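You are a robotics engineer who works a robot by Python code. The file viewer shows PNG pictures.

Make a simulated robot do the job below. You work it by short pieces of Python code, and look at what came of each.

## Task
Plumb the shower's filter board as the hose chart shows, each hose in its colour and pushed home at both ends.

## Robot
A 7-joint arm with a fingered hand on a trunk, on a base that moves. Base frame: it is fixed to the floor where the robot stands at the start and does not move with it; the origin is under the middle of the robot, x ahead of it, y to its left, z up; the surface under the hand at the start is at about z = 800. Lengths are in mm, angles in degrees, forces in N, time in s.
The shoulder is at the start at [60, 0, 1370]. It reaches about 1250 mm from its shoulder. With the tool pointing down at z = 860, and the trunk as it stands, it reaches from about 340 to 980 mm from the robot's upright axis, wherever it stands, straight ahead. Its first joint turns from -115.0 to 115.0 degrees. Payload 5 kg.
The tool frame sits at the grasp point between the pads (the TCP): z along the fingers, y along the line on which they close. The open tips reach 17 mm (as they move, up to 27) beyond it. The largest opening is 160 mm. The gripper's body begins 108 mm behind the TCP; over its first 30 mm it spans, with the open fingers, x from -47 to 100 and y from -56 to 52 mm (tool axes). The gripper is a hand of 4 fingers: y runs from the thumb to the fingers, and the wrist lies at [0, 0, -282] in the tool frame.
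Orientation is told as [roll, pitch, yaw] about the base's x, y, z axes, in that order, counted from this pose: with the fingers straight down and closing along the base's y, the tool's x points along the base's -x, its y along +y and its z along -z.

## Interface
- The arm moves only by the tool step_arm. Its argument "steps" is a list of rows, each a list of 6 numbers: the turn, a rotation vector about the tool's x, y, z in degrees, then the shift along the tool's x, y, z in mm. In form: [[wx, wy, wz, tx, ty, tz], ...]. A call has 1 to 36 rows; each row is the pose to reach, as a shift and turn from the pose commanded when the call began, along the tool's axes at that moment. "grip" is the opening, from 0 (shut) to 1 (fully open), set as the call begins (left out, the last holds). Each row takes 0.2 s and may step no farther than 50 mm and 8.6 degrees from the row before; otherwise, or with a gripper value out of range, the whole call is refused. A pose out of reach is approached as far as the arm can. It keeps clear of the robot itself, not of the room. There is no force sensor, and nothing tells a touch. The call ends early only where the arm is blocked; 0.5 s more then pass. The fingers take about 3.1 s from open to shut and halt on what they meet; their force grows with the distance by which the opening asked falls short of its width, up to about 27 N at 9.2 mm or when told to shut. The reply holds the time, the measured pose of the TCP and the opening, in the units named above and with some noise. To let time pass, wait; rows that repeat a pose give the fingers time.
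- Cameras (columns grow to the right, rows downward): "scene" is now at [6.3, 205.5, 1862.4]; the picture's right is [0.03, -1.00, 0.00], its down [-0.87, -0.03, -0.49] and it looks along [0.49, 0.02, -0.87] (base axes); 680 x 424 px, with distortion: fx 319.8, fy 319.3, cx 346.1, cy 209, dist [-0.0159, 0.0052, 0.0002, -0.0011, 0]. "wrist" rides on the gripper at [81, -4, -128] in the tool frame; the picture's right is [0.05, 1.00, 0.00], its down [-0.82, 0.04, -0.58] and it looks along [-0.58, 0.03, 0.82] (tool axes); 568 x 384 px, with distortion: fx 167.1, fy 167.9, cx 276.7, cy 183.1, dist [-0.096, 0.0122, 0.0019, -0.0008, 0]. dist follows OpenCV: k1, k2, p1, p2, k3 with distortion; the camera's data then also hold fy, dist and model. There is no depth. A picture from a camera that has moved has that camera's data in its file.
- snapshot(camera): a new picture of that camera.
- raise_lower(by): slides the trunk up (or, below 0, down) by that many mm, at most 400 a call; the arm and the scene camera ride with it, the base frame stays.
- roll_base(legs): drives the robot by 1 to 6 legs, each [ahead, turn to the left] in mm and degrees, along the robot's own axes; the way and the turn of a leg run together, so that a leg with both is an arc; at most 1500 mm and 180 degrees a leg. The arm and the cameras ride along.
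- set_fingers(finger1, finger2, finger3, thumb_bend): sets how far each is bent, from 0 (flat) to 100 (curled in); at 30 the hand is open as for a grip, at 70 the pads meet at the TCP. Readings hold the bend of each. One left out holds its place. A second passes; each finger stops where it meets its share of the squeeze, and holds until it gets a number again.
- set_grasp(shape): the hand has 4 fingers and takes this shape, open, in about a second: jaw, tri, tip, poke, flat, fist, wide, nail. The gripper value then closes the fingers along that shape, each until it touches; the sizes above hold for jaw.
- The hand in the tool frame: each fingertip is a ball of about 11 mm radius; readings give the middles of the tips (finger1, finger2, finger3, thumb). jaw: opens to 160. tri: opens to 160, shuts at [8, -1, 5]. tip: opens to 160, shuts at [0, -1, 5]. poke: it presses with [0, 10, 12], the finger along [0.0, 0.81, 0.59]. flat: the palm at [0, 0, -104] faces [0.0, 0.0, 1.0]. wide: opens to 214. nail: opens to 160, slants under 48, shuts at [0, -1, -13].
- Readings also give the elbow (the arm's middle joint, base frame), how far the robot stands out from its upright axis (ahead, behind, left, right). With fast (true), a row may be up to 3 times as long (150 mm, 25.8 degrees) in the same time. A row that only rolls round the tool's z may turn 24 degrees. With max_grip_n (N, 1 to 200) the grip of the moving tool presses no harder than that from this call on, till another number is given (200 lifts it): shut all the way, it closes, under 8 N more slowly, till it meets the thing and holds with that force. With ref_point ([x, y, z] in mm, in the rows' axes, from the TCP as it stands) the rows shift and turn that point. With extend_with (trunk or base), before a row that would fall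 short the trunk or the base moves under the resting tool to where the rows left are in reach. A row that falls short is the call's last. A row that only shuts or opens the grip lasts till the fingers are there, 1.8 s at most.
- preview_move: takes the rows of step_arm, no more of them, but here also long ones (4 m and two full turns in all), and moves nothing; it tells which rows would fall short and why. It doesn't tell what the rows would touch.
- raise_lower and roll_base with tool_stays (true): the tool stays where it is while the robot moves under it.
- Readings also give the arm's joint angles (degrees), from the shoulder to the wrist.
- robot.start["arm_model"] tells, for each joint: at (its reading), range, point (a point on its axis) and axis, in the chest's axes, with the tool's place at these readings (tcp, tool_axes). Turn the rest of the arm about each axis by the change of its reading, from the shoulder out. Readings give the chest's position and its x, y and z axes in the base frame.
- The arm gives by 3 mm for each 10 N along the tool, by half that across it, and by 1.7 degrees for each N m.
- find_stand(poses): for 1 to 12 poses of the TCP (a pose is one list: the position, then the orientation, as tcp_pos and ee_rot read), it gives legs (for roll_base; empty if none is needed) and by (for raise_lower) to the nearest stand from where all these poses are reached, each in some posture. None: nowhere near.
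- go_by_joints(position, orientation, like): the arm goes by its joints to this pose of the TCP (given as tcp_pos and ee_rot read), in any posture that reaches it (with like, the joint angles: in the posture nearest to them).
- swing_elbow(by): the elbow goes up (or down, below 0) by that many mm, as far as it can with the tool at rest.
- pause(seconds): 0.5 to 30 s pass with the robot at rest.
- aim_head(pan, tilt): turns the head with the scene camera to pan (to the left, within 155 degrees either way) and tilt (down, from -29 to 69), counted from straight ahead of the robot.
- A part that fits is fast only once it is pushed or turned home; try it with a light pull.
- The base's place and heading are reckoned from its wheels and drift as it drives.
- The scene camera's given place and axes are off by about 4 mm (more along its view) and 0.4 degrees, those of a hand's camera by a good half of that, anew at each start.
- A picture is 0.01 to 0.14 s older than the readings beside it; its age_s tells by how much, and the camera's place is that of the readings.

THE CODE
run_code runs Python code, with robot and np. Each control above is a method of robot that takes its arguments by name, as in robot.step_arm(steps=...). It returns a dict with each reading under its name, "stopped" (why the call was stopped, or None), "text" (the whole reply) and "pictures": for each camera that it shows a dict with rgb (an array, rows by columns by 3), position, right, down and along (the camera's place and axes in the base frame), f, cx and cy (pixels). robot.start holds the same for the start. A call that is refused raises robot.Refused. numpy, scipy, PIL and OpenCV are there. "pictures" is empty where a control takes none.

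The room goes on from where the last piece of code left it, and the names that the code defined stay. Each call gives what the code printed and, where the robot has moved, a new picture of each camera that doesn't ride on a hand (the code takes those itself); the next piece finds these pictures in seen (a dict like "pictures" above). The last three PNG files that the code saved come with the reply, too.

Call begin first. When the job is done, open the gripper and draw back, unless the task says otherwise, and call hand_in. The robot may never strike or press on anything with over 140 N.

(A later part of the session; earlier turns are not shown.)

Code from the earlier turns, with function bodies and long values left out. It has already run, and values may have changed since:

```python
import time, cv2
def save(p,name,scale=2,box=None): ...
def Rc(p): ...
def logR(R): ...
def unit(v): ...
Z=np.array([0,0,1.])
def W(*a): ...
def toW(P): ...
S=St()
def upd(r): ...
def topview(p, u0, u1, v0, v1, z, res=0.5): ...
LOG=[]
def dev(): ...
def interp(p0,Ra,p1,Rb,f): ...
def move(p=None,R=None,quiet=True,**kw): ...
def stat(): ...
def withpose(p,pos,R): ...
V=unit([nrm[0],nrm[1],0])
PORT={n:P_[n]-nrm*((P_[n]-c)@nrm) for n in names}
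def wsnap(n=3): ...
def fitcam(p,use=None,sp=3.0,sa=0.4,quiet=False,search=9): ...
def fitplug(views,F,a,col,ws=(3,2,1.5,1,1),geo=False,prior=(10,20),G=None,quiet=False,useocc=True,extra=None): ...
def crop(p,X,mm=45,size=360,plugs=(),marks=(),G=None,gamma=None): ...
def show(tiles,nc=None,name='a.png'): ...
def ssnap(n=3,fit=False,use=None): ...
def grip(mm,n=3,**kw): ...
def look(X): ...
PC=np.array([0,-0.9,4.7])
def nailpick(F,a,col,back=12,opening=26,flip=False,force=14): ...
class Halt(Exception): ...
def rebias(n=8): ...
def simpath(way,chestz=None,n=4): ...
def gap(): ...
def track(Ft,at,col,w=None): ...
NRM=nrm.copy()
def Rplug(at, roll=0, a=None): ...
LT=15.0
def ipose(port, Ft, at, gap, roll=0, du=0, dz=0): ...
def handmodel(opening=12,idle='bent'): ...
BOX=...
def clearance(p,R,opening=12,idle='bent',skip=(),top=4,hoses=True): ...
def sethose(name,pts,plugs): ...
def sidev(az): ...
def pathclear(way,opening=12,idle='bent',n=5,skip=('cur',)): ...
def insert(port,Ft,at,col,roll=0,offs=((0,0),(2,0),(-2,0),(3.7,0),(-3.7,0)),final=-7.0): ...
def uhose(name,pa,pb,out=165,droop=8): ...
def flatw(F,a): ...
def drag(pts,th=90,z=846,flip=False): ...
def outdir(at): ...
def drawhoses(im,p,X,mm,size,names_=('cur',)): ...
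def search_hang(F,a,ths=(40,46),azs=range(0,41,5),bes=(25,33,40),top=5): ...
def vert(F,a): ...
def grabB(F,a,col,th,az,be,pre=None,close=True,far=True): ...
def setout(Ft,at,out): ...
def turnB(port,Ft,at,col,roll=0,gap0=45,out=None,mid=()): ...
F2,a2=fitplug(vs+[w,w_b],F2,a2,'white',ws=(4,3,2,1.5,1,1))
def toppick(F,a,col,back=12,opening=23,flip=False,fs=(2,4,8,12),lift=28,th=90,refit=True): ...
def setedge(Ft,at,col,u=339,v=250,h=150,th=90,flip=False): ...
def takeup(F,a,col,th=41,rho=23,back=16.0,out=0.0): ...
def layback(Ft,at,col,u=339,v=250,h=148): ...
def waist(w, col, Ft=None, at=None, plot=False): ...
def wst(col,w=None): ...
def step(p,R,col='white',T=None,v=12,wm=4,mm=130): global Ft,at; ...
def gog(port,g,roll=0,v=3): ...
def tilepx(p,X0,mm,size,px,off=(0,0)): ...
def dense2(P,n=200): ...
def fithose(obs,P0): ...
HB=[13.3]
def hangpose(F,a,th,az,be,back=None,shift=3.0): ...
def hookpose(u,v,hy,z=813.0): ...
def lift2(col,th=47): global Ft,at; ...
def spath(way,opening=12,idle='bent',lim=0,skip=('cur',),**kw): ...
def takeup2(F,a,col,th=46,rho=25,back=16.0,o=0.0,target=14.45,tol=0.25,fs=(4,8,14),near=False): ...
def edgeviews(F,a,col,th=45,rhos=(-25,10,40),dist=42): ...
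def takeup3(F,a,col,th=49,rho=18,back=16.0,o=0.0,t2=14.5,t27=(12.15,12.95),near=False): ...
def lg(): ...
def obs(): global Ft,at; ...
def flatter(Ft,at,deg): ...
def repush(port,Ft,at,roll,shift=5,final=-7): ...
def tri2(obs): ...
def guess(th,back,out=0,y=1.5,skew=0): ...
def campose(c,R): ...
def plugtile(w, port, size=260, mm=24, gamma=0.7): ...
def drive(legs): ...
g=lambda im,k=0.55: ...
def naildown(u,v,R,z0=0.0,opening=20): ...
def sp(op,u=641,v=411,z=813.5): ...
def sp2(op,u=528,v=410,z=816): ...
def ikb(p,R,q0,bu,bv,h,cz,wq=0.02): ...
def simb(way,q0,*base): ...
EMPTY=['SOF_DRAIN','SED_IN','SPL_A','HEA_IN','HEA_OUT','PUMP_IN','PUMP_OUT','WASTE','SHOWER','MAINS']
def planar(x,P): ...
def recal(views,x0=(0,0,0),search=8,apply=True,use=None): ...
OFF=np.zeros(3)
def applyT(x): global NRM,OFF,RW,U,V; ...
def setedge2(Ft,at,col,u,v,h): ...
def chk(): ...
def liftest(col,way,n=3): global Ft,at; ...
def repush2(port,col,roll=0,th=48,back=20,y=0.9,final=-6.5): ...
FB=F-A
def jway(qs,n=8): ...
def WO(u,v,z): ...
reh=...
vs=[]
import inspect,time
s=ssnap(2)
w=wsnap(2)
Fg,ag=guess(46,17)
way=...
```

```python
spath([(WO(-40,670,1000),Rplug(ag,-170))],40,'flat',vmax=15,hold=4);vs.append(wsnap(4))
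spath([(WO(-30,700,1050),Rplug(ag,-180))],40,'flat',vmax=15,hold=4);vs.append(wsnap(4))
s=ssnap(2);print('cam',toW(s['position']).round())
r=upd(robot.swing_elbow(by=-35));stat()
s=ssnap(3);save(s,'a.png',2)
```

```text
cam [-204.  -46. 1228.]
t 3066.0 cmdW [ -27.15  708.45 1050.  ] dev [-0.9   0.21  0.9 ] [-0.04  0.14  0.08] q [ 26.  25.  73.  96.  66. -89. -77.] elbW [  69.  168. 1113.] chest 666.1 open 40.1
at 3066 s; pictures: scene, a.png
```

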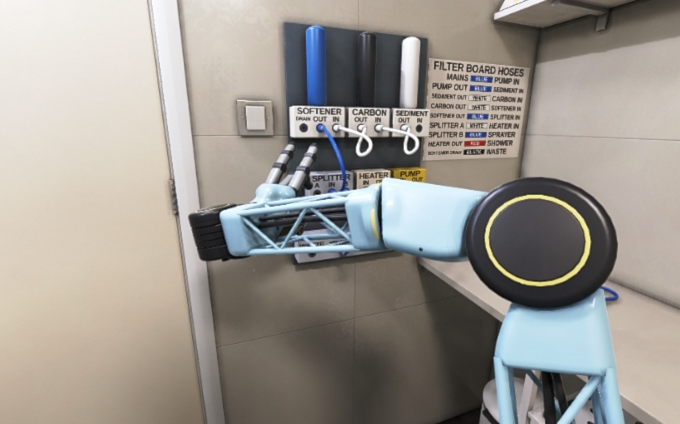

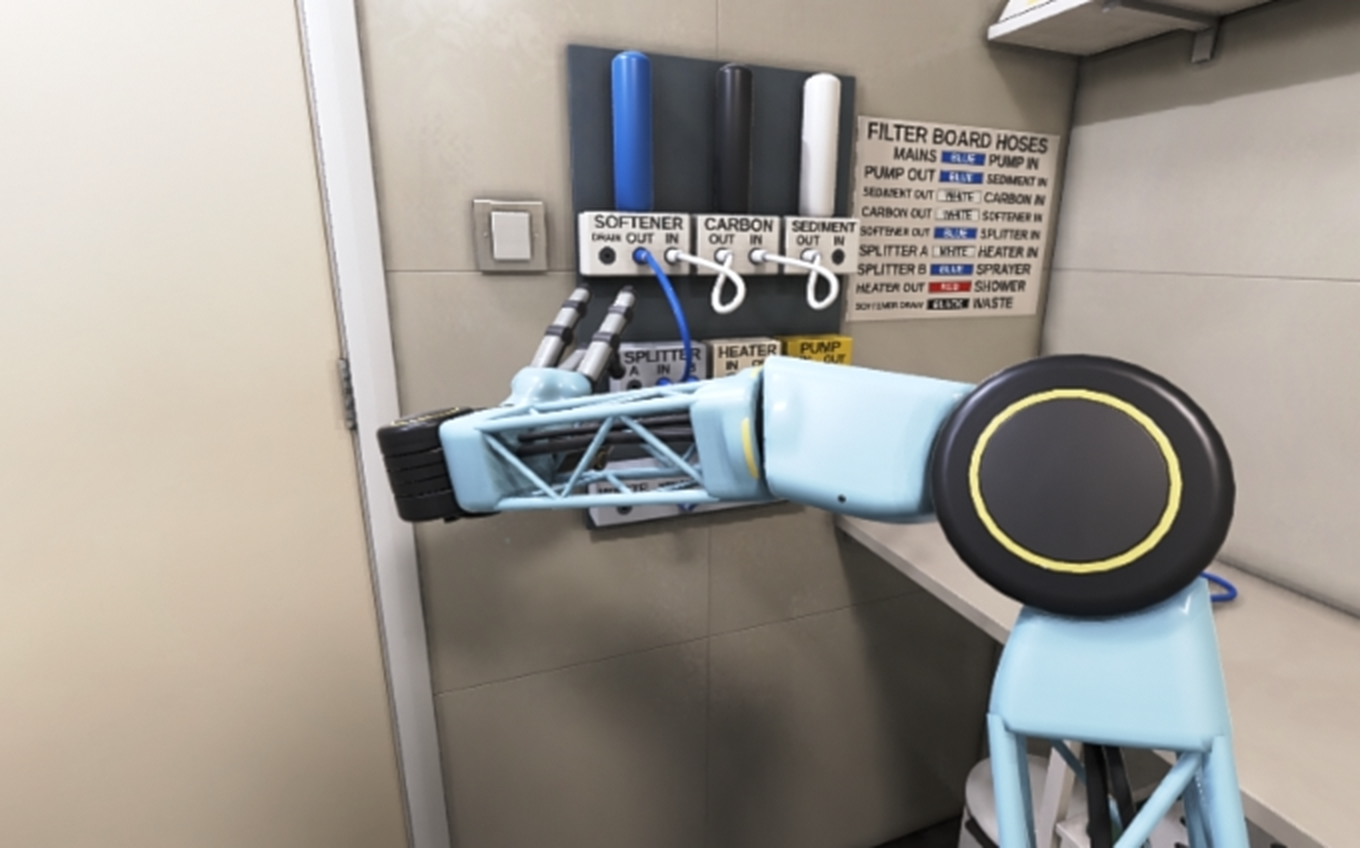

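```python
for roll in (-150,-160,-170,-180):
    print(roll,clearance(*ipose('SPL_A',Fg,ag,-1,roll),skip=('cur',),top=4))
spath([(WO(-30,690,1045),Rplug(ag,-162))],40,'flat',vmax=15,hold=4);vs.append(wsnap(4));stat()
s=ssnap(3);save(s,'a.png',2)
x=recal(vs,search=7,apply=False)
```

```text
-150 [('th/row2', 3), ('f2/row2', 4), ('th/blue1', 15), ('f2/blue1', 31)]
-160 [('th/row2', 3), ('f2/row2', 4), ('th/blue1', 18), ('f2/blue1', 29)]
-170 [('th/row2', 3), ('f2/row2', 4), ('th/blue1', 21), ('f2/blue1', 26)]
-180 [('th/row2', 3), ('f2/row2', 4), ('f2/blue1', 24), ('th/blue1', 24)]
t 3067.9 cmdW [ -27.15  698.45 1045.  ] dev [-0.9   0.66  0.8 ] [0.21 0.16 0.04] q [ 23.  23.  66. 104.  54. -91. -80.] elbW [  58.  160. 1121.] chest 666.1 open 40.1
recal [ 0.82 -1.57  0.06] n [6, 3, 4, 3, 2] rms 0.11 sd [1.15 0.69 0.09]
[[-0.24  0.03 -0.53 -0.08 -0.01 -0.4 ]
 [ 2.41  0.58 -0.41 -0.01 -0.17  0.3 ]
 [ 1.97 -0.4  -0.96 -0.16 -0.16  0.39]
 [ 2.97 -0.21  0.42  0.06 -0.35  0.22]
 [ 1.2   0.1   1.05 -0.05 -0.02  0.65]]
at 3068 s; pictures: scene, a.png
```

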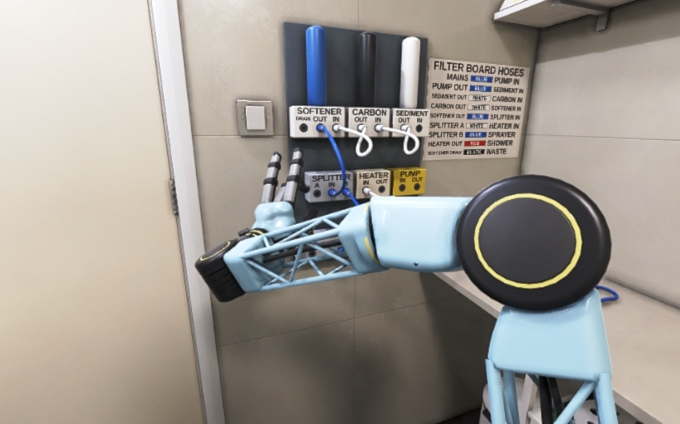

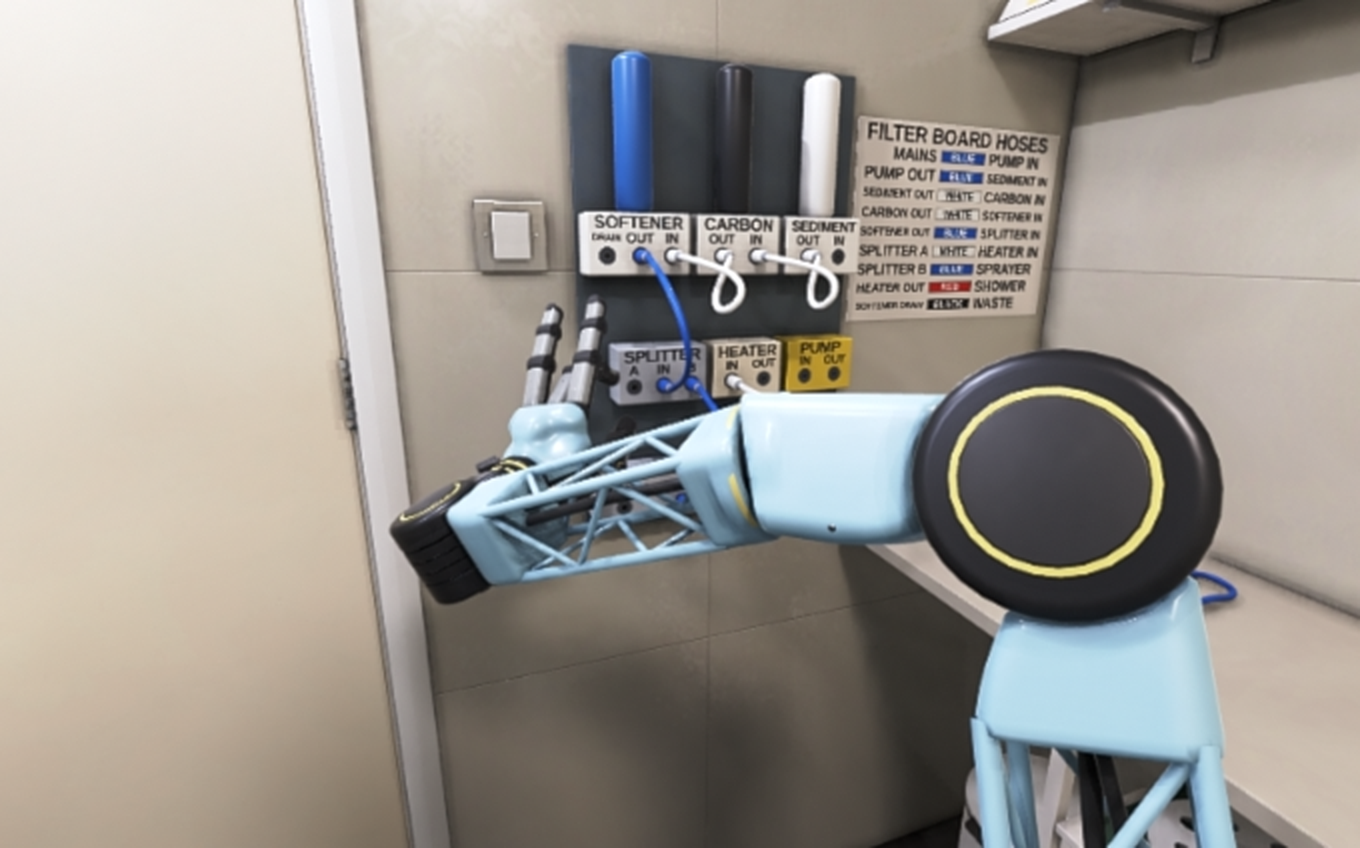

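```python
print([toW(l[2]-l[0]).round(1) for l in LOG[-14:]])
```

```text
[array([ 0.1, -0.2,  0.4]), array([-1. ,  0.1, -0.5]), array([-1.4,  0.1,  0.1]), array([-1.1,  1. , -0.3]), array([-0.4,  0.3,  0.8]), array([ 0.9, -0.5, -0.3]), array([-1.2, -0.8,  0.4]), array([-1.8,  0.5,  1. ]), array([-1.2,  0.6,  1.2]), array([-1.7, -0.1,  0.2]), array([-1.2, -1. ,  1. ]), array([-0.8,  0.7,  0.2]), array([-0.6,  0.4,  0.9]), array([-0.9,  0.7,  0.8])]
at 3068 s; pictures: none, as the robot has not moved
```

```python
d=rebias(12)
vs=[withpose(v,v['position']+d,Rc(v)) for v in vs]
x=recal(vs+[s],search=7,apply=False)
back=[(WO(-50,600,1045),Rplug(ag,-160))]+[reh[7],reh[6],reh[5]]+way[3::-1]+[(WO(215,570,960),Rplug(ag,0))]
for p,R in back:
    spath([(p,R)],40,'flat',vmax=25,wmax=7,hold=0);stat()
    if abs(toW(S.r['elbow'])[0])>330: raise Halt('elbow')
spath([(WO(240,660,945),Rplug(ag,0))],40,'flat',vmax=15,hold=4);vs.append(wsnap(4));s=ssnap(4);stat()
x=recal(vs+[s],search=7,apply=False);save(s,'a.png',2)
```

```text
rebias [-0.97  0.28  0.6 ]
recal [ 0.08 -1.02  0.06] n [6, 3, 4, 3, 2, 6] rms 0.1 sd [1.06 0.66 0.09]
[[ 0.23  0.02 -0.52 -0.08  0.01 -0.38]
 [ 1.83  0.57 -0.39 -0.01 -0.17  0.3 ]
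 [ 1.43 -0.4  -1.04 -0.15 -0.17  0.39]
 [ 2.37 -0.22  0.45  0.06 -0.35  0.22]
 [ 0.67  0.08  0.86 -0.05 -0.03  0.65]
 [-0.1   0.21 -0.22  0.03 -0.01  0.05]]
t 3069.7 cmdW [ -47.15  608.45 1045.  ] dev [-0.64 -1.27 -0.4 ] [0.17 0.28 0.36] q [ 26.   9.  66. 115.  63. -88. -74.] elbW [   5.   60. 1156.] chest 666.1 open 40.1
t 3071.4 cmdW [   2.85  548.45 1045.  ] dev [ 1.13 -1.5   0.9 ] [0.12 0.13 0.18] q [ 31.  -2.  55. 132.  44. -85. -71.] elbW [ -44.  -15. 1163.] chest 665.8 open 40.1
STOPPED: stopped in row 4: the arm was blocked (arm near the robot's body); the commanded pose is now the measured one
Traceback (most recent call last):
  File "code246", line 6, in <module>
    spath([(p,R)],40,'flat',vmax=25,wmax=7,hold=0);stat()
    ~~~~~^^^^^^^^^^^^^^^^^^^^^^^^^^^^^^^^^^^^^^^^^
  File "code150", line 10, in spath
    return path(way,**kw)
  File "code12", line 31, in path
    if not send(poses[:m],**kw): return False
           ~~~~^^^^^^^^^^^^^^^^
  File "code32", line 11, in send
    msg='OFF %s %s %s %s'%(toW(d),toW(a),r.get('stopped'),[l for l in r['text'].split('\n') if 'short' in l or 'block' in l]); sync(); raise Halt(msg)
                                                                                                                                       ^^^^^^^^^^^^^^^
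Halt: OFF [-44.72  -1.88  -0.5 ] [ 0.05 25.84 -0.06] stopped in row 4: the arm was blocked (arm near the robot's body); the commanded pose is now the measured one ["stopped in row 4: the arm was blocked (arm near the robot's body); the commanded pose is now the measured one"]
at 3072 s; pictures: scene
```

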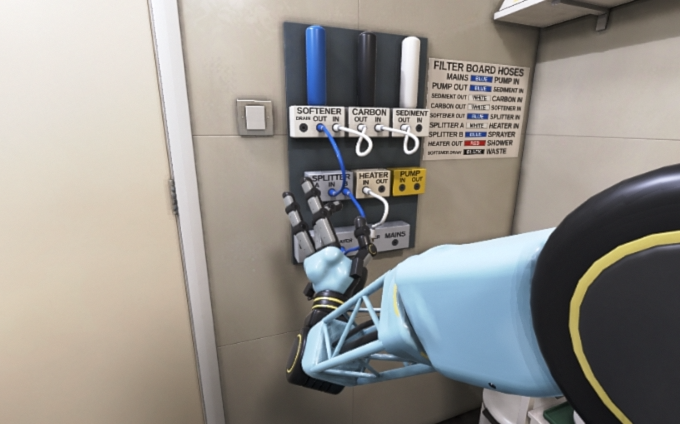

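```python
stat()
spath([(WO(-50,600,1045),Rplug(ag,-160)),(WO(-40,680,1045),Rplug(ag,-170))],40,'flat',vmax=20,wmax=6,hold=1);stat()
r=upd(robot.swing_elbow(by=40));stat()
```

```text
t 3072.5 cmdW [  18.13  546.56 1044.5 ] dev [0. 0. 0.] [0. 0. 0.] q [ 33.  -1.  52. 134.  34. -88. -73.] elbW [ -29.   -5. 1166.] chest 665.8 open 40.1
t 3075.8 cmdW [ -37.15  688.45 1045.  ] dev [1.47 0.2  0.3 ] [-0.18 -0.1  -0.08] q [ 19.  18.  60. 102.  64. -87. -76.] elbW [  29.  136. 1134.] chest 665.8 open 40.1
t 3077.8 cmdW [ -37.15  688.45 1045.  ] dev [0.8  1.77 1.4 ] [-0.04 -0.1  -0.07] q [ -9.  12.  24. 102.  71. -77. -72.] elbW [ -40.  101. 1148.] chest 665.6 open 40.1
at 3078 s; pictures: scene
```

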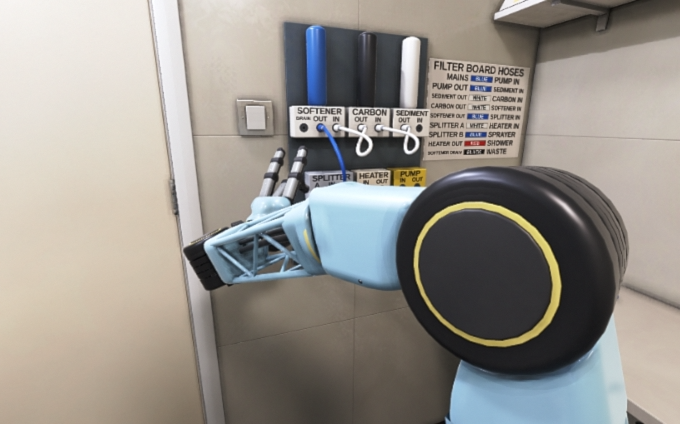

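```python
LOG.clear()
for p,R in back:
    spath([(p,R)],40,'flat',vmax=22,wmax=6,hold=1);stat()
    if abs(toW(S.r['elbow'])[0])>330 or abs(S.q[0])>30: raise Halt('elbow')
spath([(WO(250,650,945),Rplug(ag,0))],40,'flat',vmax=15,hold=4)
print([toW(l[2]-l[0]).round(1) for l in LOG]);print(np.median([toW(logR(l[3]@l[1].T)) for l in LOG],0))
d=rebias(10)
vs.append(wsnap(4));s=ssnap(4);stat()
x=recal(vs+[s],search=7,apply=False);save(s,'a.png',2)
```

```text
t 3079.5 cmdW [ -47.15  608.45 1045.  ] dev [1.26 1.75 1.5 ] [ 0.31  0.27 -0.02] q [-10.   5.  24. 114.  67. -82. -71.] elbW [ -38.   37. 1161.] chest 665.6 open 40.1
t 3081.4 cmdW [   2.85  548.45 1045.  ] dev [0.79 0.07 1.1 ] [ 0.   -0.06  0.03] q [ -6.  -1.  19. 131.  44. -86. -73.] elbW [ -30.  -10. 1165.] chest 665.6 open 40.1
t 3083.2 cmdW [  62.85  548.45 1045.  ] dev [0.99 0.89 0.5 ] [-0.13  0.1  -0.33] q [  6.   2.   7. 137.   3. -94. -79.] elbW [  -7.   20. 1164.] chest 665.6 open 40.1
t 3084.6 cmdW [ 127.85  543.45 1040.  ] dev [ 0.51 -1.52  0.5 ] [ 0.12 -0.   -0.23] q [ 12.   5.  -0. 135. -14. -97. -77.] elbW [  15.   36. 1158.] chest 665.6 open 40.1
t 3085.6 cmdW [ 147.85  543.45 1030.  ] dev [1.09 1.77 0.5 ] [-0.15  0.42 -0.2 ] q [  16.    7.   -4.  133.  -25. -100.  -80.] elbW [  30.   59. 1153.] chest 665.6 open 40.1
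t 3087.1 cmdW [ 157.85  543.45 1020.  ] dev [-0.12  0.33  0.6 ] [-0.14  0.12 -0.04] q [  19.   10.  -10.  127.  -44. -103.  -90.] elbW [  48.   74. 1149.] chest 665.5 open 40.1
t 3088.9 cmdW [ 167.85  548.45 1010.  ] dev [1.   1.08 0.2 ] [-0.16  0.06 -0.11] q [  20.   12.  -15.  117.  -64. -102. -101.] elbW [  61.   78. 1146.] chest 665.5 open 40.1
t 3090.6 cmdW [ 187.85  553.45 1000.  ] dev [0.42 0.87 1.  ] [-0.05  0.24 -0.3 ] q [  21.   12.  -19.  107.  -81.  -98. -111.] elbW [  68.   81. 1144.] chest 665.6 open 40.1
t 3092.0 cmdW [217.85 578.45 960.  ] dev [0.1  0.75 0.5 ] [ 0.03  0.07 -0.02] q [  21.   17.  -21.  101.  -87.  -97. -117.] elbW [  86.  113. 1129.] chest 665.6 open 40.1
[array([1.3, 1.7, 1.5]), array([0.8, 0.1, 1.1]), array([1. , 0.9, 0.5]), array([ 0.5, -1.5,  0.5]), array([1.1, 1.8, 0.5]), array([-0.1,  0.3,  0.6]), array([1. , 1.1, 0.2]), array([0.4, 0.9, 1. ]), array([0.1, 0.7, 0.5]), array([ 1.4,  0.7, -0.3])]
[-0.04  0.11 -0.07]
rebias [0.74 0.89 0.5 ]
t 3094.5 cmdW [253.59 659.34 945.5 ] dev [ 0.65 -0.16 -0.8 ] [-0.04  0.14 -0.02] q [  22.   26.  -19.   89.  -83.  -96. -114.] elbW [ 123.  178. 1094.] chest 665.6 open 40.1
recal [-0.48 -0.74  0.03] n [6, 3, 4, 3, 2, 4, 9] rms 0.09 sd [0.87 0.6  0.07]
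[[ 0.22  0.17 -0.29 -0.06  0.01 -0.39]
 [ 1.85  0.49 -0.56 -0.   -0.17  0.3 ]
 [ 1.52 -0.48 -1.23 -0.15 -0.18  0.38]
 [ 2.39 -0.29  0.28  0.07 -0.35  0.22]
 [ 0.73  0.02  0.72 -0.04 -0.03  0.65]
 [ 0.03 -0.1  -0.77 -0.03 -0.05 -0.15]
 [-0.2  -0.4  -0.86 -0.02 -0.02  0.05]]
at 3095 s; pictures: scene, a.png
```

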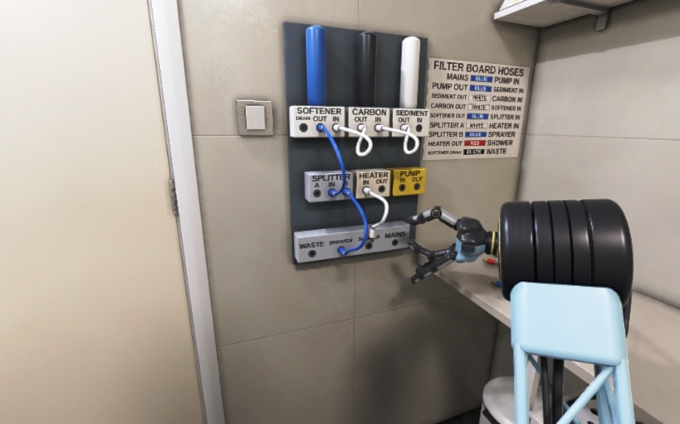

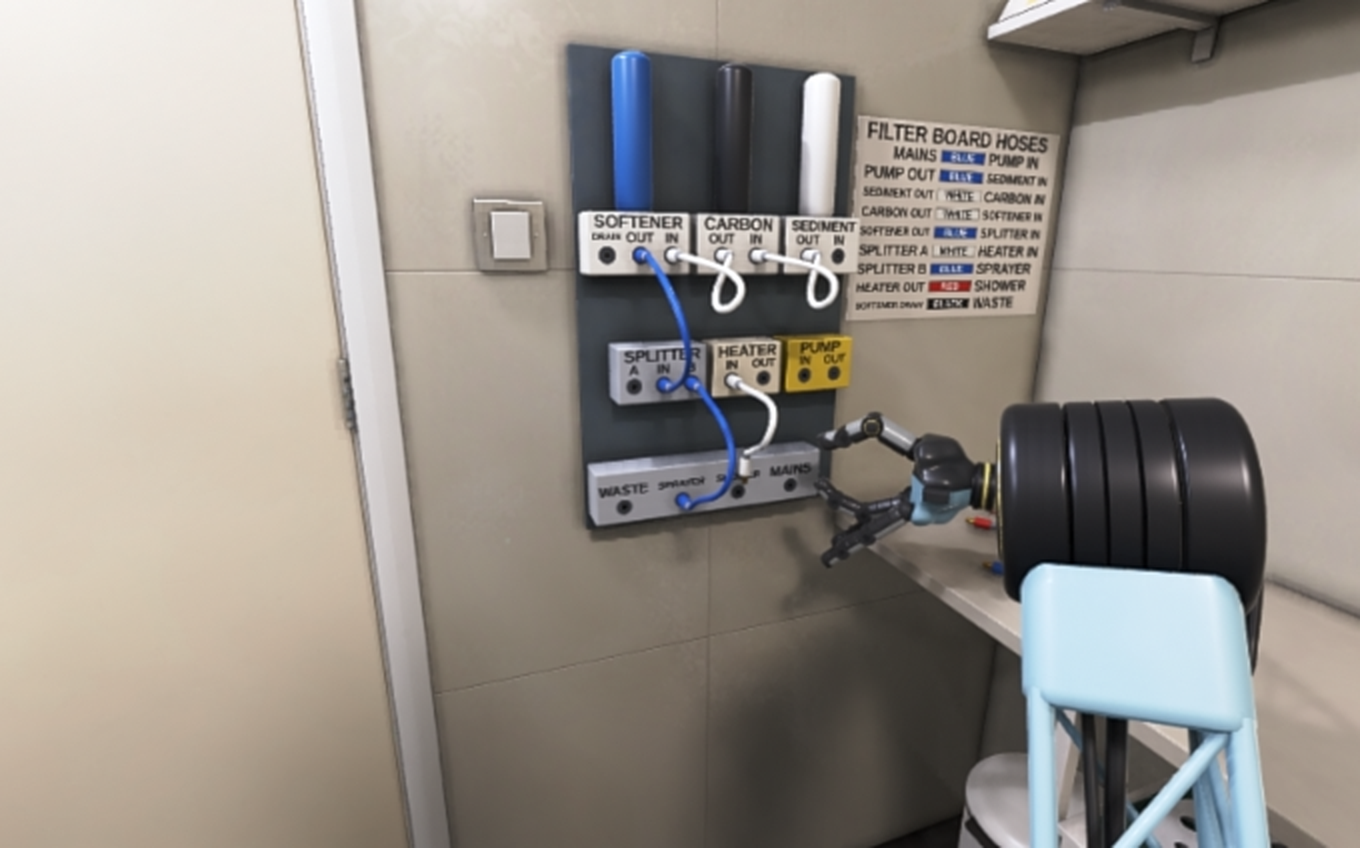

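```python
applyT(x)
w=vs[-1];s=ssnap(4,True,EMPTY)
F,a=fitplug([w,s,vs[0]],PORT['HEA_IN']+FB,-Z,'white',extra=vert,ws=(5,4,2.5,1.5,1,1))
print(toW(F),toW(a))
show([crop(q,F-16*a,50,300,[(F,a)],gamma=0.8) for q in (w,s,vs[0])])
search_hang(F,a,ths=(40,46),bes=(22,30,38))
p,R,Fb,ab=hangpose(F,a,46,15,30);print(toW(p),clearance(p,R,32,'flat',top=5),toW(R[:,2]),toW(R[:,1]))
simpath([(p+sidev(15)*60,R),(p,R)])
```

```text
OFF [2.64 7.59 0.  ]
fitcam 9 rms 0.079 [-0.29 -0.37 -0.83 -0.02 -0.01  0.05]
plug F [157.97 722.1  923.08] a [-0.007, 0.008, -1.0] [(62, 0.17), (53, 0.19), (60, 0.3)] sd [0.2  0.17 0.16 0.63 0.62]
[157.97 722.1  923.08] [-0.01  0.01 -1.  ]
(46, 15, 22, [('th/row3', 8), ('th/cur', 10), ('th/row2', 10)], [('f3/cur', 7), ('th/row3', 13)])
(46, 20, 30, [('th/cur', 8), ('th/row3', 12), ('th/row2', 12)], [('f3/cur', 9), ('f3/blue2', 12)])
(46, 10, 22, [('th/row3', 7), ('th/row2', 7), ('th/cur', 10)], [('th/row2', 10), ('f3/cur', 12)])
(46, 10, 30, [('th/cur', 7), ('th/row2', 10), ('th/row3', 11)], [('th/row2', 13), ('th/row3', 14)])
(46, 15, 30, [('th/cur', 7), ('th/row2', 10), ('th/row3', 11)], [('f3/cur', 14), ('th/row2', 14)])
[161.52 721.67 939.92] [('th/cur', 7), ('th/row2', 10), ('th/row3', 11), ('f3/cur', 18), ('f2/cur', 23)] [-0.61  0.52 -0.6 ] [-0.22 -0.83 -0.5 ]
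[219. 706. 940.] [  14.   28.  -21.   67. -117.  -88.  -41.] 0.0 elb [  96.  203. 1089.] wr [ 391.  559. 1108.]
[162. 722. 940.] [   8.   25.  -21.   70. -118.  -84.  -39.] 0.0 elb [  69.  195. 1100.] wr [ 334.  574. 1108.]
at 3095 s; pictures: a.png
```

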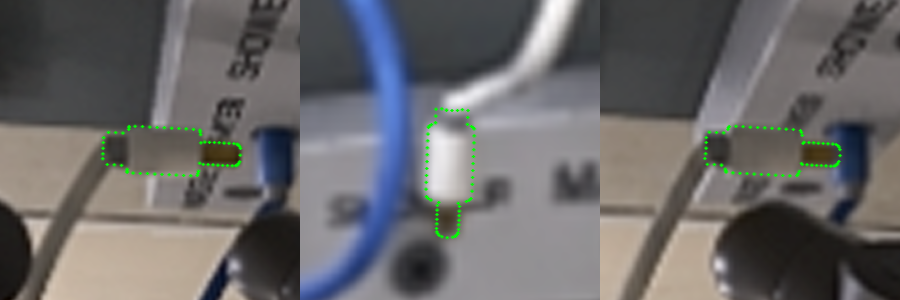

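```python
p,R,Fb,ab=hangpose(F,a,46,15,30)
spath([(WO(265,670,960),interp(S.cp,S.cR,p,R,0.5)[1])],40,'flat',vmax=15,wmax=5,hold=0)
Ft,at=grabB(F,a,'white',46,15,30);stat();print(wst('white')[0])
```

```text
path ('th/row2', 15)
fitcam 9 rms 0.126 [-0.64 -0.23 -1.06 -0.01  0.01  0.05]
plug F [157.6  721.71 922.85] a [-0.012, 0.019, -1.0] [(64, 0.19), (53, 0.22)] sd [0.22 0.18 0.19 0.75 0.79]
moved [ 2.13 -1.51  0.37] dev [ 0.44 -0.06 -0.95]
open [0.0, 0.0, 0.0, 0.0, 0.0, 0.0]
t 3115.7 F [13.5  2.8 20.1] th 32.1 skew 11.5 tip [281.8 139.6] rear [271.2 179.1] gap -6.0
back 20.6
t 3115.7 cmdW [161.24 721.11 939.65] dev [ 0.4   0.03 -0.95] [ 0.06 -0.25 -0.28] q [   4.   26.  -28.   71. -114.  -85.  -41.] elbW [  55.  200. 1096.] chest 665.6 open 0.0
2.1
at 3116 s; pictures: scene, a.png
```

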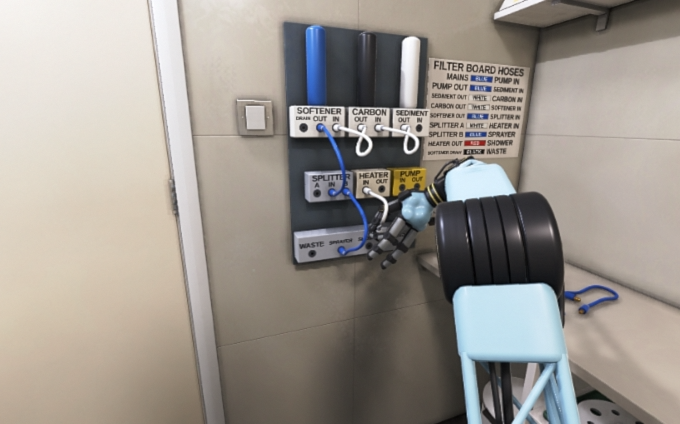

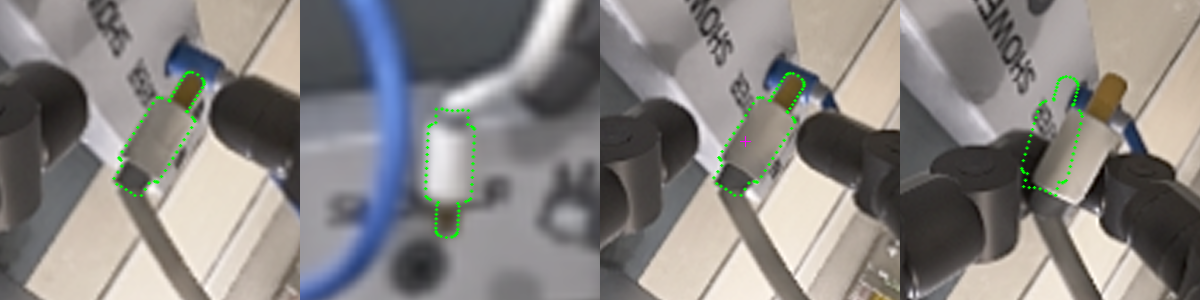

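```python
grip(34,8,max_grip_n=200);upd(robot.pause(seconds=2))
w=wsnap(4);s=ssnap(3,True,EMPTY)
F1,a1=fitplug([w],F,a,'white',extra=vert,ws=(5,4,2.5,1.5,1,1))
print('PC',toW(S.cp+S.cR@PC),'rel',toW(F1-F))
wf,xw,nw=fitcam(w,use=EMPTY,sp=2,sa=0.2,search=7);print(toW(wf['position']-w['position']),nw)
show([crop(w,F-16*a,50,400,[(F1,a1)],[S.cp+S.cR@PC],gamma=0.7),crop(s,F-16*a,50,400,[(F1,a1)],gamma=0.7)]);save(w,'b.png',2)
w_a=w
```

```text
fitcam 6 rms 0.093 [-0.13 -0.08 -0.36  0.   -0.02  0.07]
plug F [157.92 720.34 922.49] a [-0.022, -0.002, -1.0] [(62, 0.22)] sd [0.77 0.64 0.32 0.85 0.89]
PC [158.56 724.33 937.34] rel [-0.04 -1.76 -0.59]
fitcam 2 rms 0.006 [-0.64 -0.31  0.68  0.1  -0.02 -0.31]
[-0.44  0.88  0.  ] 2
at 3120 s; pictures: scene, a.png, b.png
```

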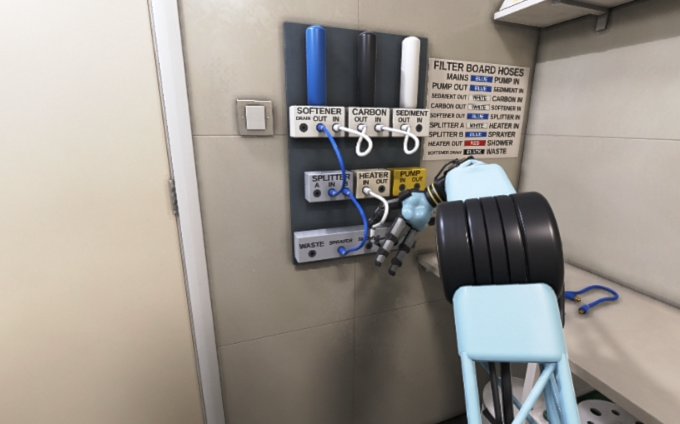

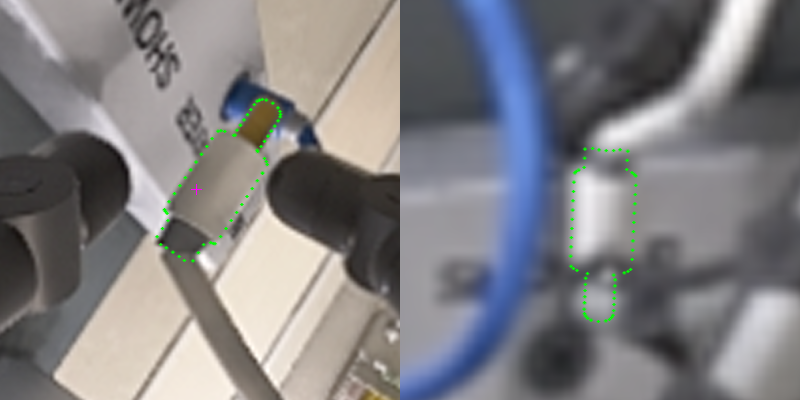

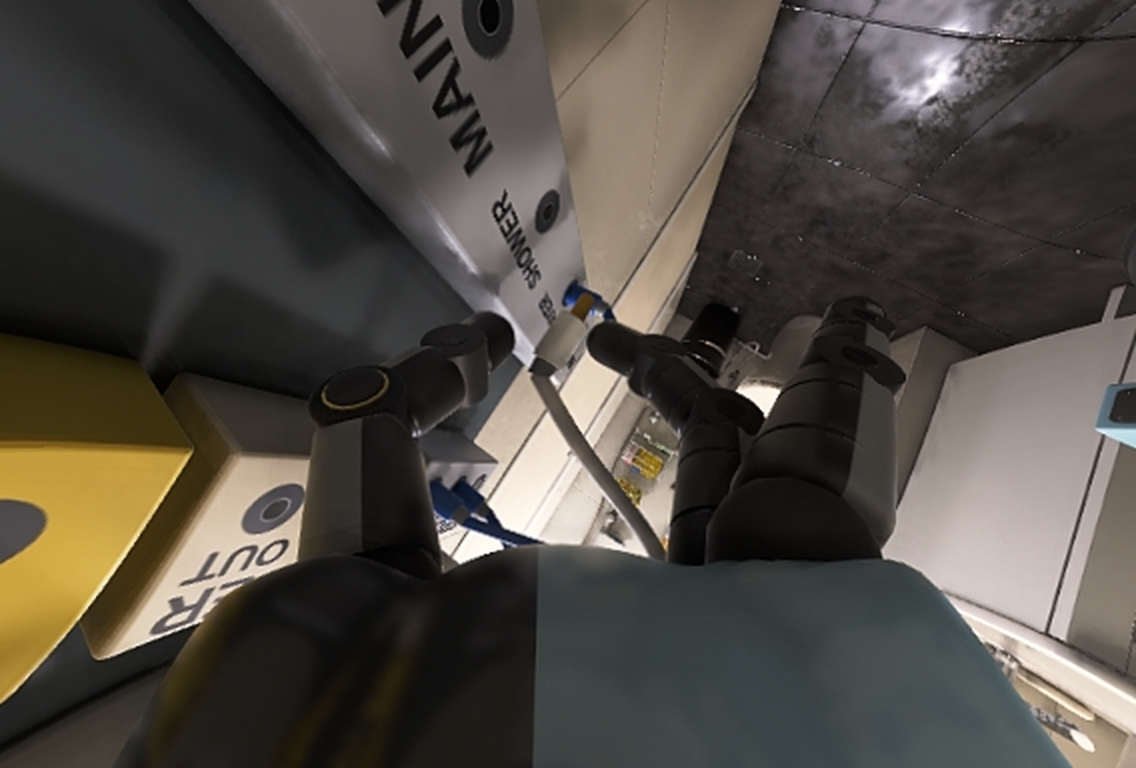

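```python
p0,R0=S.cp.copy(),S.cR.copy();sd=sidev(15);views=[w_a]
for d in (sd*40, sd*55+Z*35-V*10, sd*55-Z*25-V*30, sd*50-V*45+Z*10):
    print(pathclear([(p0+d,R0)],34,'flat',skip=()),end=' ')
    spath([(p0+d,R0)],34,'flat',vmax=10,hold=4);views.append(wsnap(4))
print()
F2,a2=fitplug(views,F1,a1,'white',ws=(4,2.5,1.5,1,1))
F3,a3=fitplug(views[1:],F1,a1,'white',ws=(4,2.5,1.5,1,1))
show([crop(q,F2-16*a2,40,280,[(F2,a2)],gamma=0.7) for q in views])
print(toW(F2-F),toW(F3-F),toW(sd))
```

```text
('th/cur', 9) Traceback (most recent call last):
  File "code252", line 4, in <module>
    spath([(p0+d,R0)],34,'flat',vmax=10,hold=4);views.append(wsnap(4))
    ~~~~~^^^^^^^^^^^^^^^^^^^^^^^^^^^^^^^^^^^^^^
  File "code150", line 10, in spath
    return path(way,**kw)
  File "code12", line 31, in path
    if not send(poses[:m],**kw): return False
           ~~~~^^^^^^^^^^^^^^^^
  File "code32", line 11, in send
    msg='OFF %s %s %s %s'%(toW(d),toW(a),r.get('stopped'),[l for l in r['text'].split('\n') if 'short' in l or 'block' in l]); sync(); raise Halt(msg)
                                                                                                                                       ^^^^^^^^^^^^^^^
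Halt: OFF [0.93 0.2  0.05] [ 63.73 -37.39 143.19] None []
at 3122 s; pictures: scene
```

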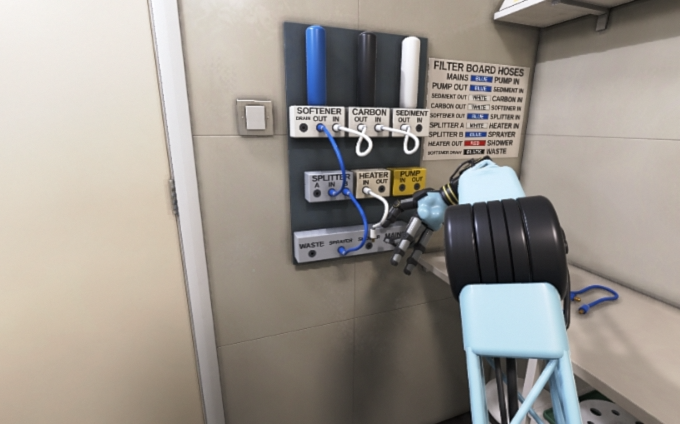

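```python
Rg=R0.copy();R0=np.diag([-1.,1,-1]);upd(S.r);S.cR=Rg.copy();S.cp=p0+sd*40;stat()
views=[w_a]
for d in (sd*40, sd*55+Z*35-V*10, sd*55-Z*25-V*30, sd*50-V*45+Z*10):
    print(pathclear([(p0+d,Rg)],34,'flat',skip=()),end=' ')
    spath([(p0+d,Rg)],34,'flat',vmax=10,hold=4);views.append(wsnap(4))
print()
F2,a2=fitplug(views,F1,a1,'white',ws=(4,2.5,1.5,1,1))
F3,a3=fitplug(views[1:],F1,a1,'white',ws=(4,2.5,1.5,1,1))
show([crop(q,F2-16*a2,40,280,[(F2,a2)],gamma=0.7) for q in views])
print(toW(F2-F),toW(F3-F),toW(sd))
```

```text
t 3122.4 cmdW [199.88 710.76 939.65] dev [0.93 0.2  0.05] [ 0.06 -0.25 -0.28] q [   8.   27.  -28.   69. -114.  -88.  -42.] elbW [  72.  208. 1094.] chest 665.6 open 34.3
('th/row2', 15) ('th/row2', 9) ('th/row2', 19) ('th/cur', 38) 
plug F [159.62 719.76 923.01] a [-0.046, 0.015, -0.999] [(60, 0.22), (59, 0.41), (59, 0.28), (32, 0.28), (45, 0.27)] sd [0.34 0.3  0.14 0.69 0.64]
plug F [159.76 719.73 923.04] a [-0.035, 0.014, -0.999] [(59, 0.41), (59, 0.25), (32, 0.28), (45, 0.35)] sd [0.38 0.36 0.15 0.87 0.76]
[ 1.65 -2.34 -0.07] [ 1.79 -2.37 -0.04] [ 0.97 -0.26  0.  ]
at 3131 s; pictures: scene, a.png
```

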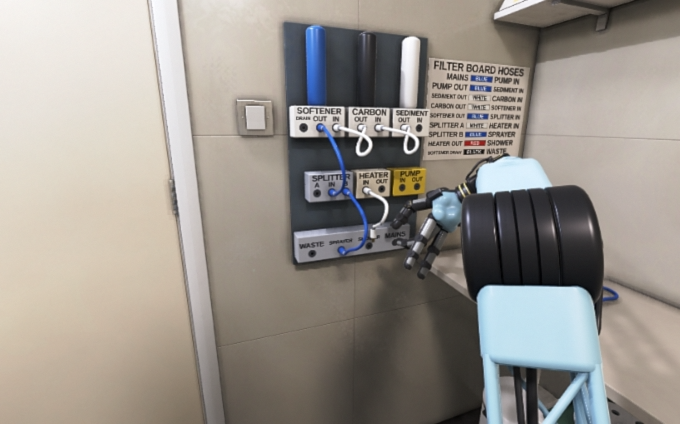

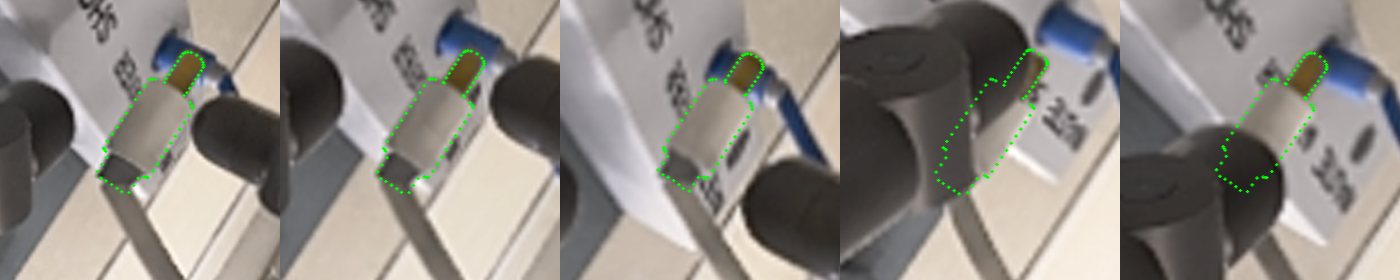

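```python
F2,a2=fitplug(views,F2,a2,'white',extra=vert,ws=(2.5,1.5,1,1))
def grabB2(F,a,col,th,az,be,o=0,force=True):
    p,R,Fb,ab=hangpose(F,a,th,az,be);sd=sidev(az)
    grip(32,2,max_grip_n=200)
    if np.linalg.norm(S.cp-p)>12: spath([(p+sd*35,R)],32,'flat',vmax=10,wmax=5,hold=1)
    move(p+sd*o,R,vmax=5,hold=5)
    w=wsnap();Fx,ax=fitplug([w],F,a,col,prior=(1.5,5),quiet=True);print('moved',toW(Fx-F),'dev',toW(dev()[0]))
    T=[crop(w,F-16*a,40,280,[(F,a)],[S.cp+S.cR@PC],gamma=0.7)]
    for mm in (26,21,17):
        grip(mm,3);T.append(crop(wsnap(1),F-16*a,40,280,gamma=0.7))
    grip(0,8,max_grip_n=2);x,w=wst(col);print('open',S.open,'gap',round(gap(),1),'waist',x)
    T.append(crop(w,F-16*a,40,280,gamma=0.7));show(T)
    return x
x=grabB2(F2,a2,'white',46,15,27)
```

```text
plug F [159.6  719.77 922.99] a [-0.033, 0.01, -0.999] [(60, 0.25), (60, 0.41), (59, 0.25), (32, 0.28), (45, 0.31)] sd [0.34 0.3  0.14 0.66 0.61]
moved [ 0.86 -0.46 -0.11] dev [ 0.5   0.34 -0.49]
open 12.9 gap 15.2 waist 11.9
at 3143 s; pictures: scene, a.png
```

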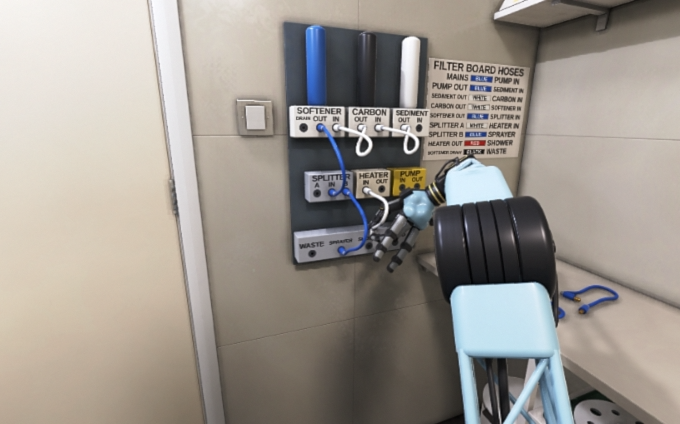

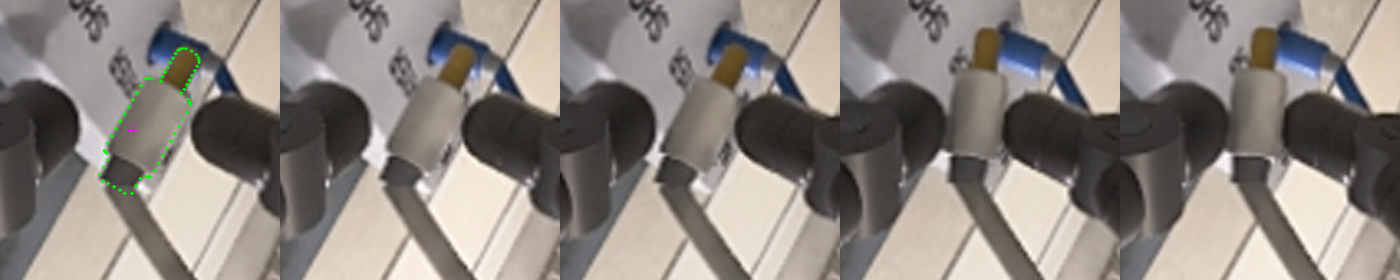

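```python
T=[]
for f in (4,8,13,20,27):
    grip(0,4,max_grip_n=f);w=wsnap(2);lg();T.append(crop(w,S.cp+S.cR@PC,30,250,gamma=0.6));chk()
Fq,aq=guess(46,15)
Ft,at,t=track(Fq,aq,'white');show(T+[t[:250,:250]]);print('back',(Ft-PC)@at,'out',(Ft-PC)@outdir(at))
```

```text
13.0 15.2 ; 12.9 13.0 ; 12.5 13.0 ; 12.7 12.0 ; 12.6 12.1 ; t 3147.4 F [12.5  0.3 13.3] th 46.9 skew 2.0 tip [277.3 140.7] rear [273.7 187.4] gap 12.1
back 15.045368958827499 out -2.2647403436660087
at 3147 s; pictures: scene, a.png
```

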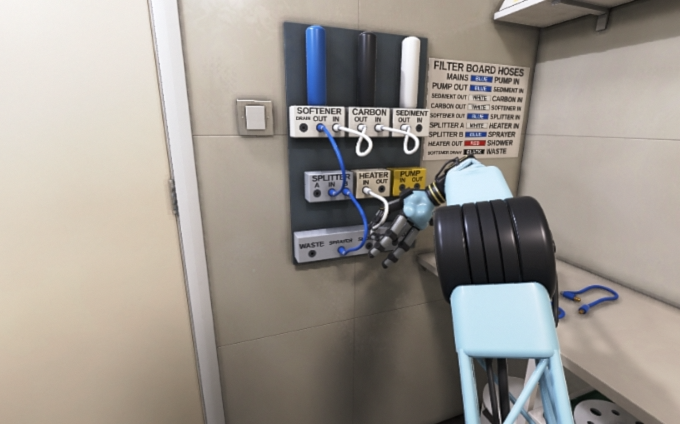

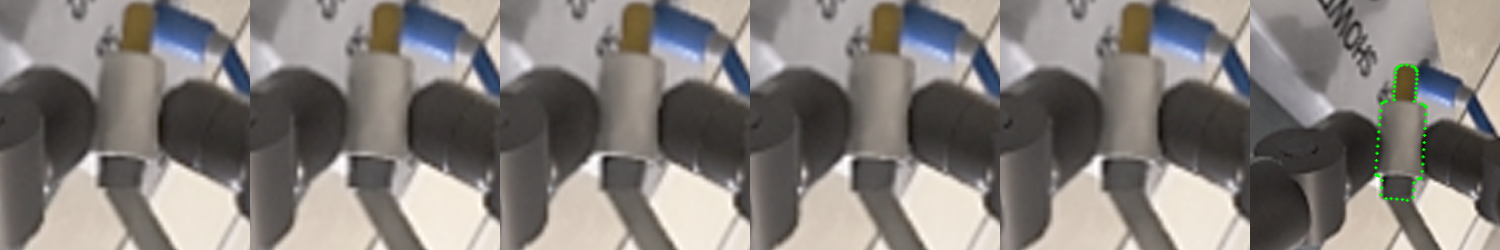

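```python
Ft=setout(Ft,at,-0.8)
way=[(S.cp+W(12,-25,2),S.cR.copy()),(WO(190,660,945),Rplug(at,0))]
print(pathclear(way));simpath(way+[(WO(180,600,985),Rplug(at,-15))])
spath(way,vmax=8,wmax=4,hold=3);chk();stat()
w=wsnap(2);Ft,at,t=track(Ft,at,'white',w);s=ssnap(2)
show([crop(s,WO(130,650,1000),200,500),cv2.resize(w['rgb'],(740,500))[:, 120:620]])
```

```text
('th/row2', 18)
[176. 694. 942.] [   6.   26.  -27.   71. -115.  -90.  -39.] 0.0 elb [  65.  197. 1099.] wr [ 355.  557. 1111.]
[193. 668. 945.] [  11.   25.  -26.   94.  -79.  -95. -118.] 0.0 elb [  81.  182. 1104.] wr [399. 475. 938.]
[183. 608. 985.] [  12.   19.  -26.  104.  -72. -101. -111.] 0.0 elb [  69.  138. 1126.] wr [380. 416. 925.]
t 3152.7 cmdW [192.64 667.59 945.  ] dev [-0.13 -0.22 -1.5 ] [-0.08  0.07 -0.07] q [  16.   24.  -19.   94.  -81.  -93. -118.] elbW [  92.  173. 1109.] chest 665.6 open 12.6
t 3152.7 F [12.4  0.3 14. ] th 51.5 skew 2.4 tip [277.4 140.2] rear [273.4 187.2] gap 10.4
at 3153 s; pictures: scene, a.png
```

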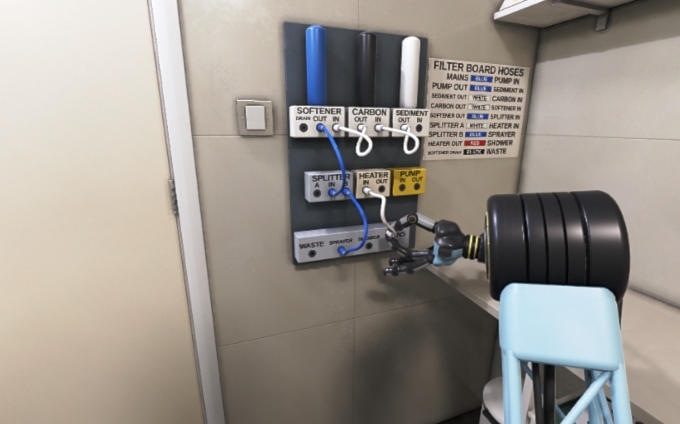

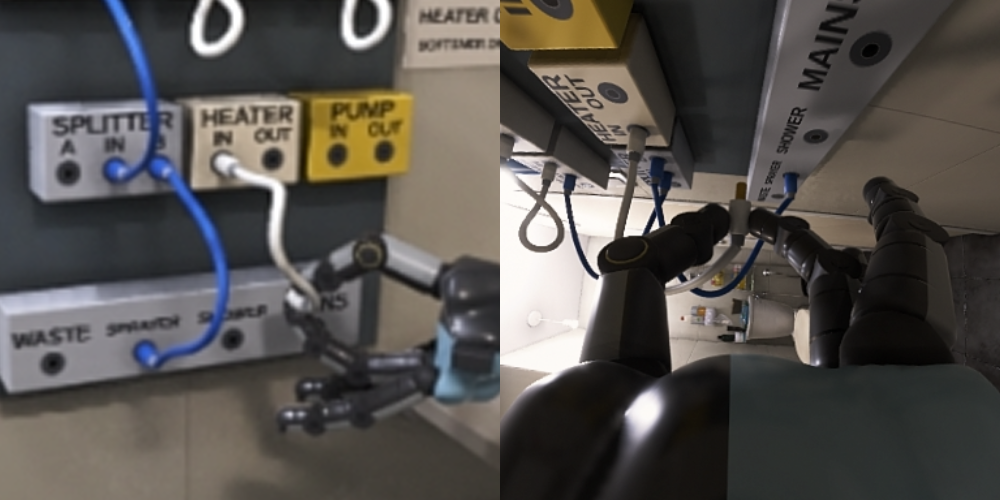

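```python
T=[]
def step(u,v,z,roll,pitch=0,vm=8,wm=4,X=None):
    global Ft,at
    a=unit(NRM*np.cos(np.radians(pitch))-Z*np.sin(np.radians(pitch)))
    way=[(WO(u,v,z),Rplug(at,roll,a))];print(pathclear(way),end=' ')
    spath(way,vmax=vm,wmax=wm,hold=2);chk()
    w=wsnap(2);F_,a_,t=track(Ft,at,'white',w);s=ssnap(2);print('   q',S.q.round())
    T.append(crop(s,WO(100,650,1020),200,400));T.append(cv2.resize(g(w['rgb']) if False else (255*(w['rgb']/255.)**0.7).astype(np.uint8),(592,400))[:,96:496])
    return F_,a_
try:
    step(185,620,985,-22);step(170,585,1005,-50)
finally: show(T,4)
```

```text
('wrist/counter', 33) t 3155.2 F [14.6  0.3 10. ] th 63.3 skew 2.0 tip [277.6 138.9] rear [273.6 187.4] gap 10.4
   q [  20.   23.  -15.  101.  -69. -103. -108.]
('wrist/counter', -4) Traceback (most recent call last):
  File "code257", line 11, in <module>
    step(185,620,985,-22);step(170,585,1005,-50)
                          ~~~~^^^^^^^^^^^^^^^^^^
  File "code257", line 6, in step
    spath(way,vmax=vm,wmax=wm,hold=2);chk()
    ~~~~~^^^^^^^^^^^^^^^^^^^^^^^^^^^^
  File "code150", line 9, in spath
    if worst[1]<lim: raise Halt('too close %s'%(worst,))
                     ^^^^^^^^^^^^^^^^^^^^^^^^^^^^^^^^^^^
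Halt: too close ('wrist/counter', -5)
at 3156 s; pictures: scene, a.png
```

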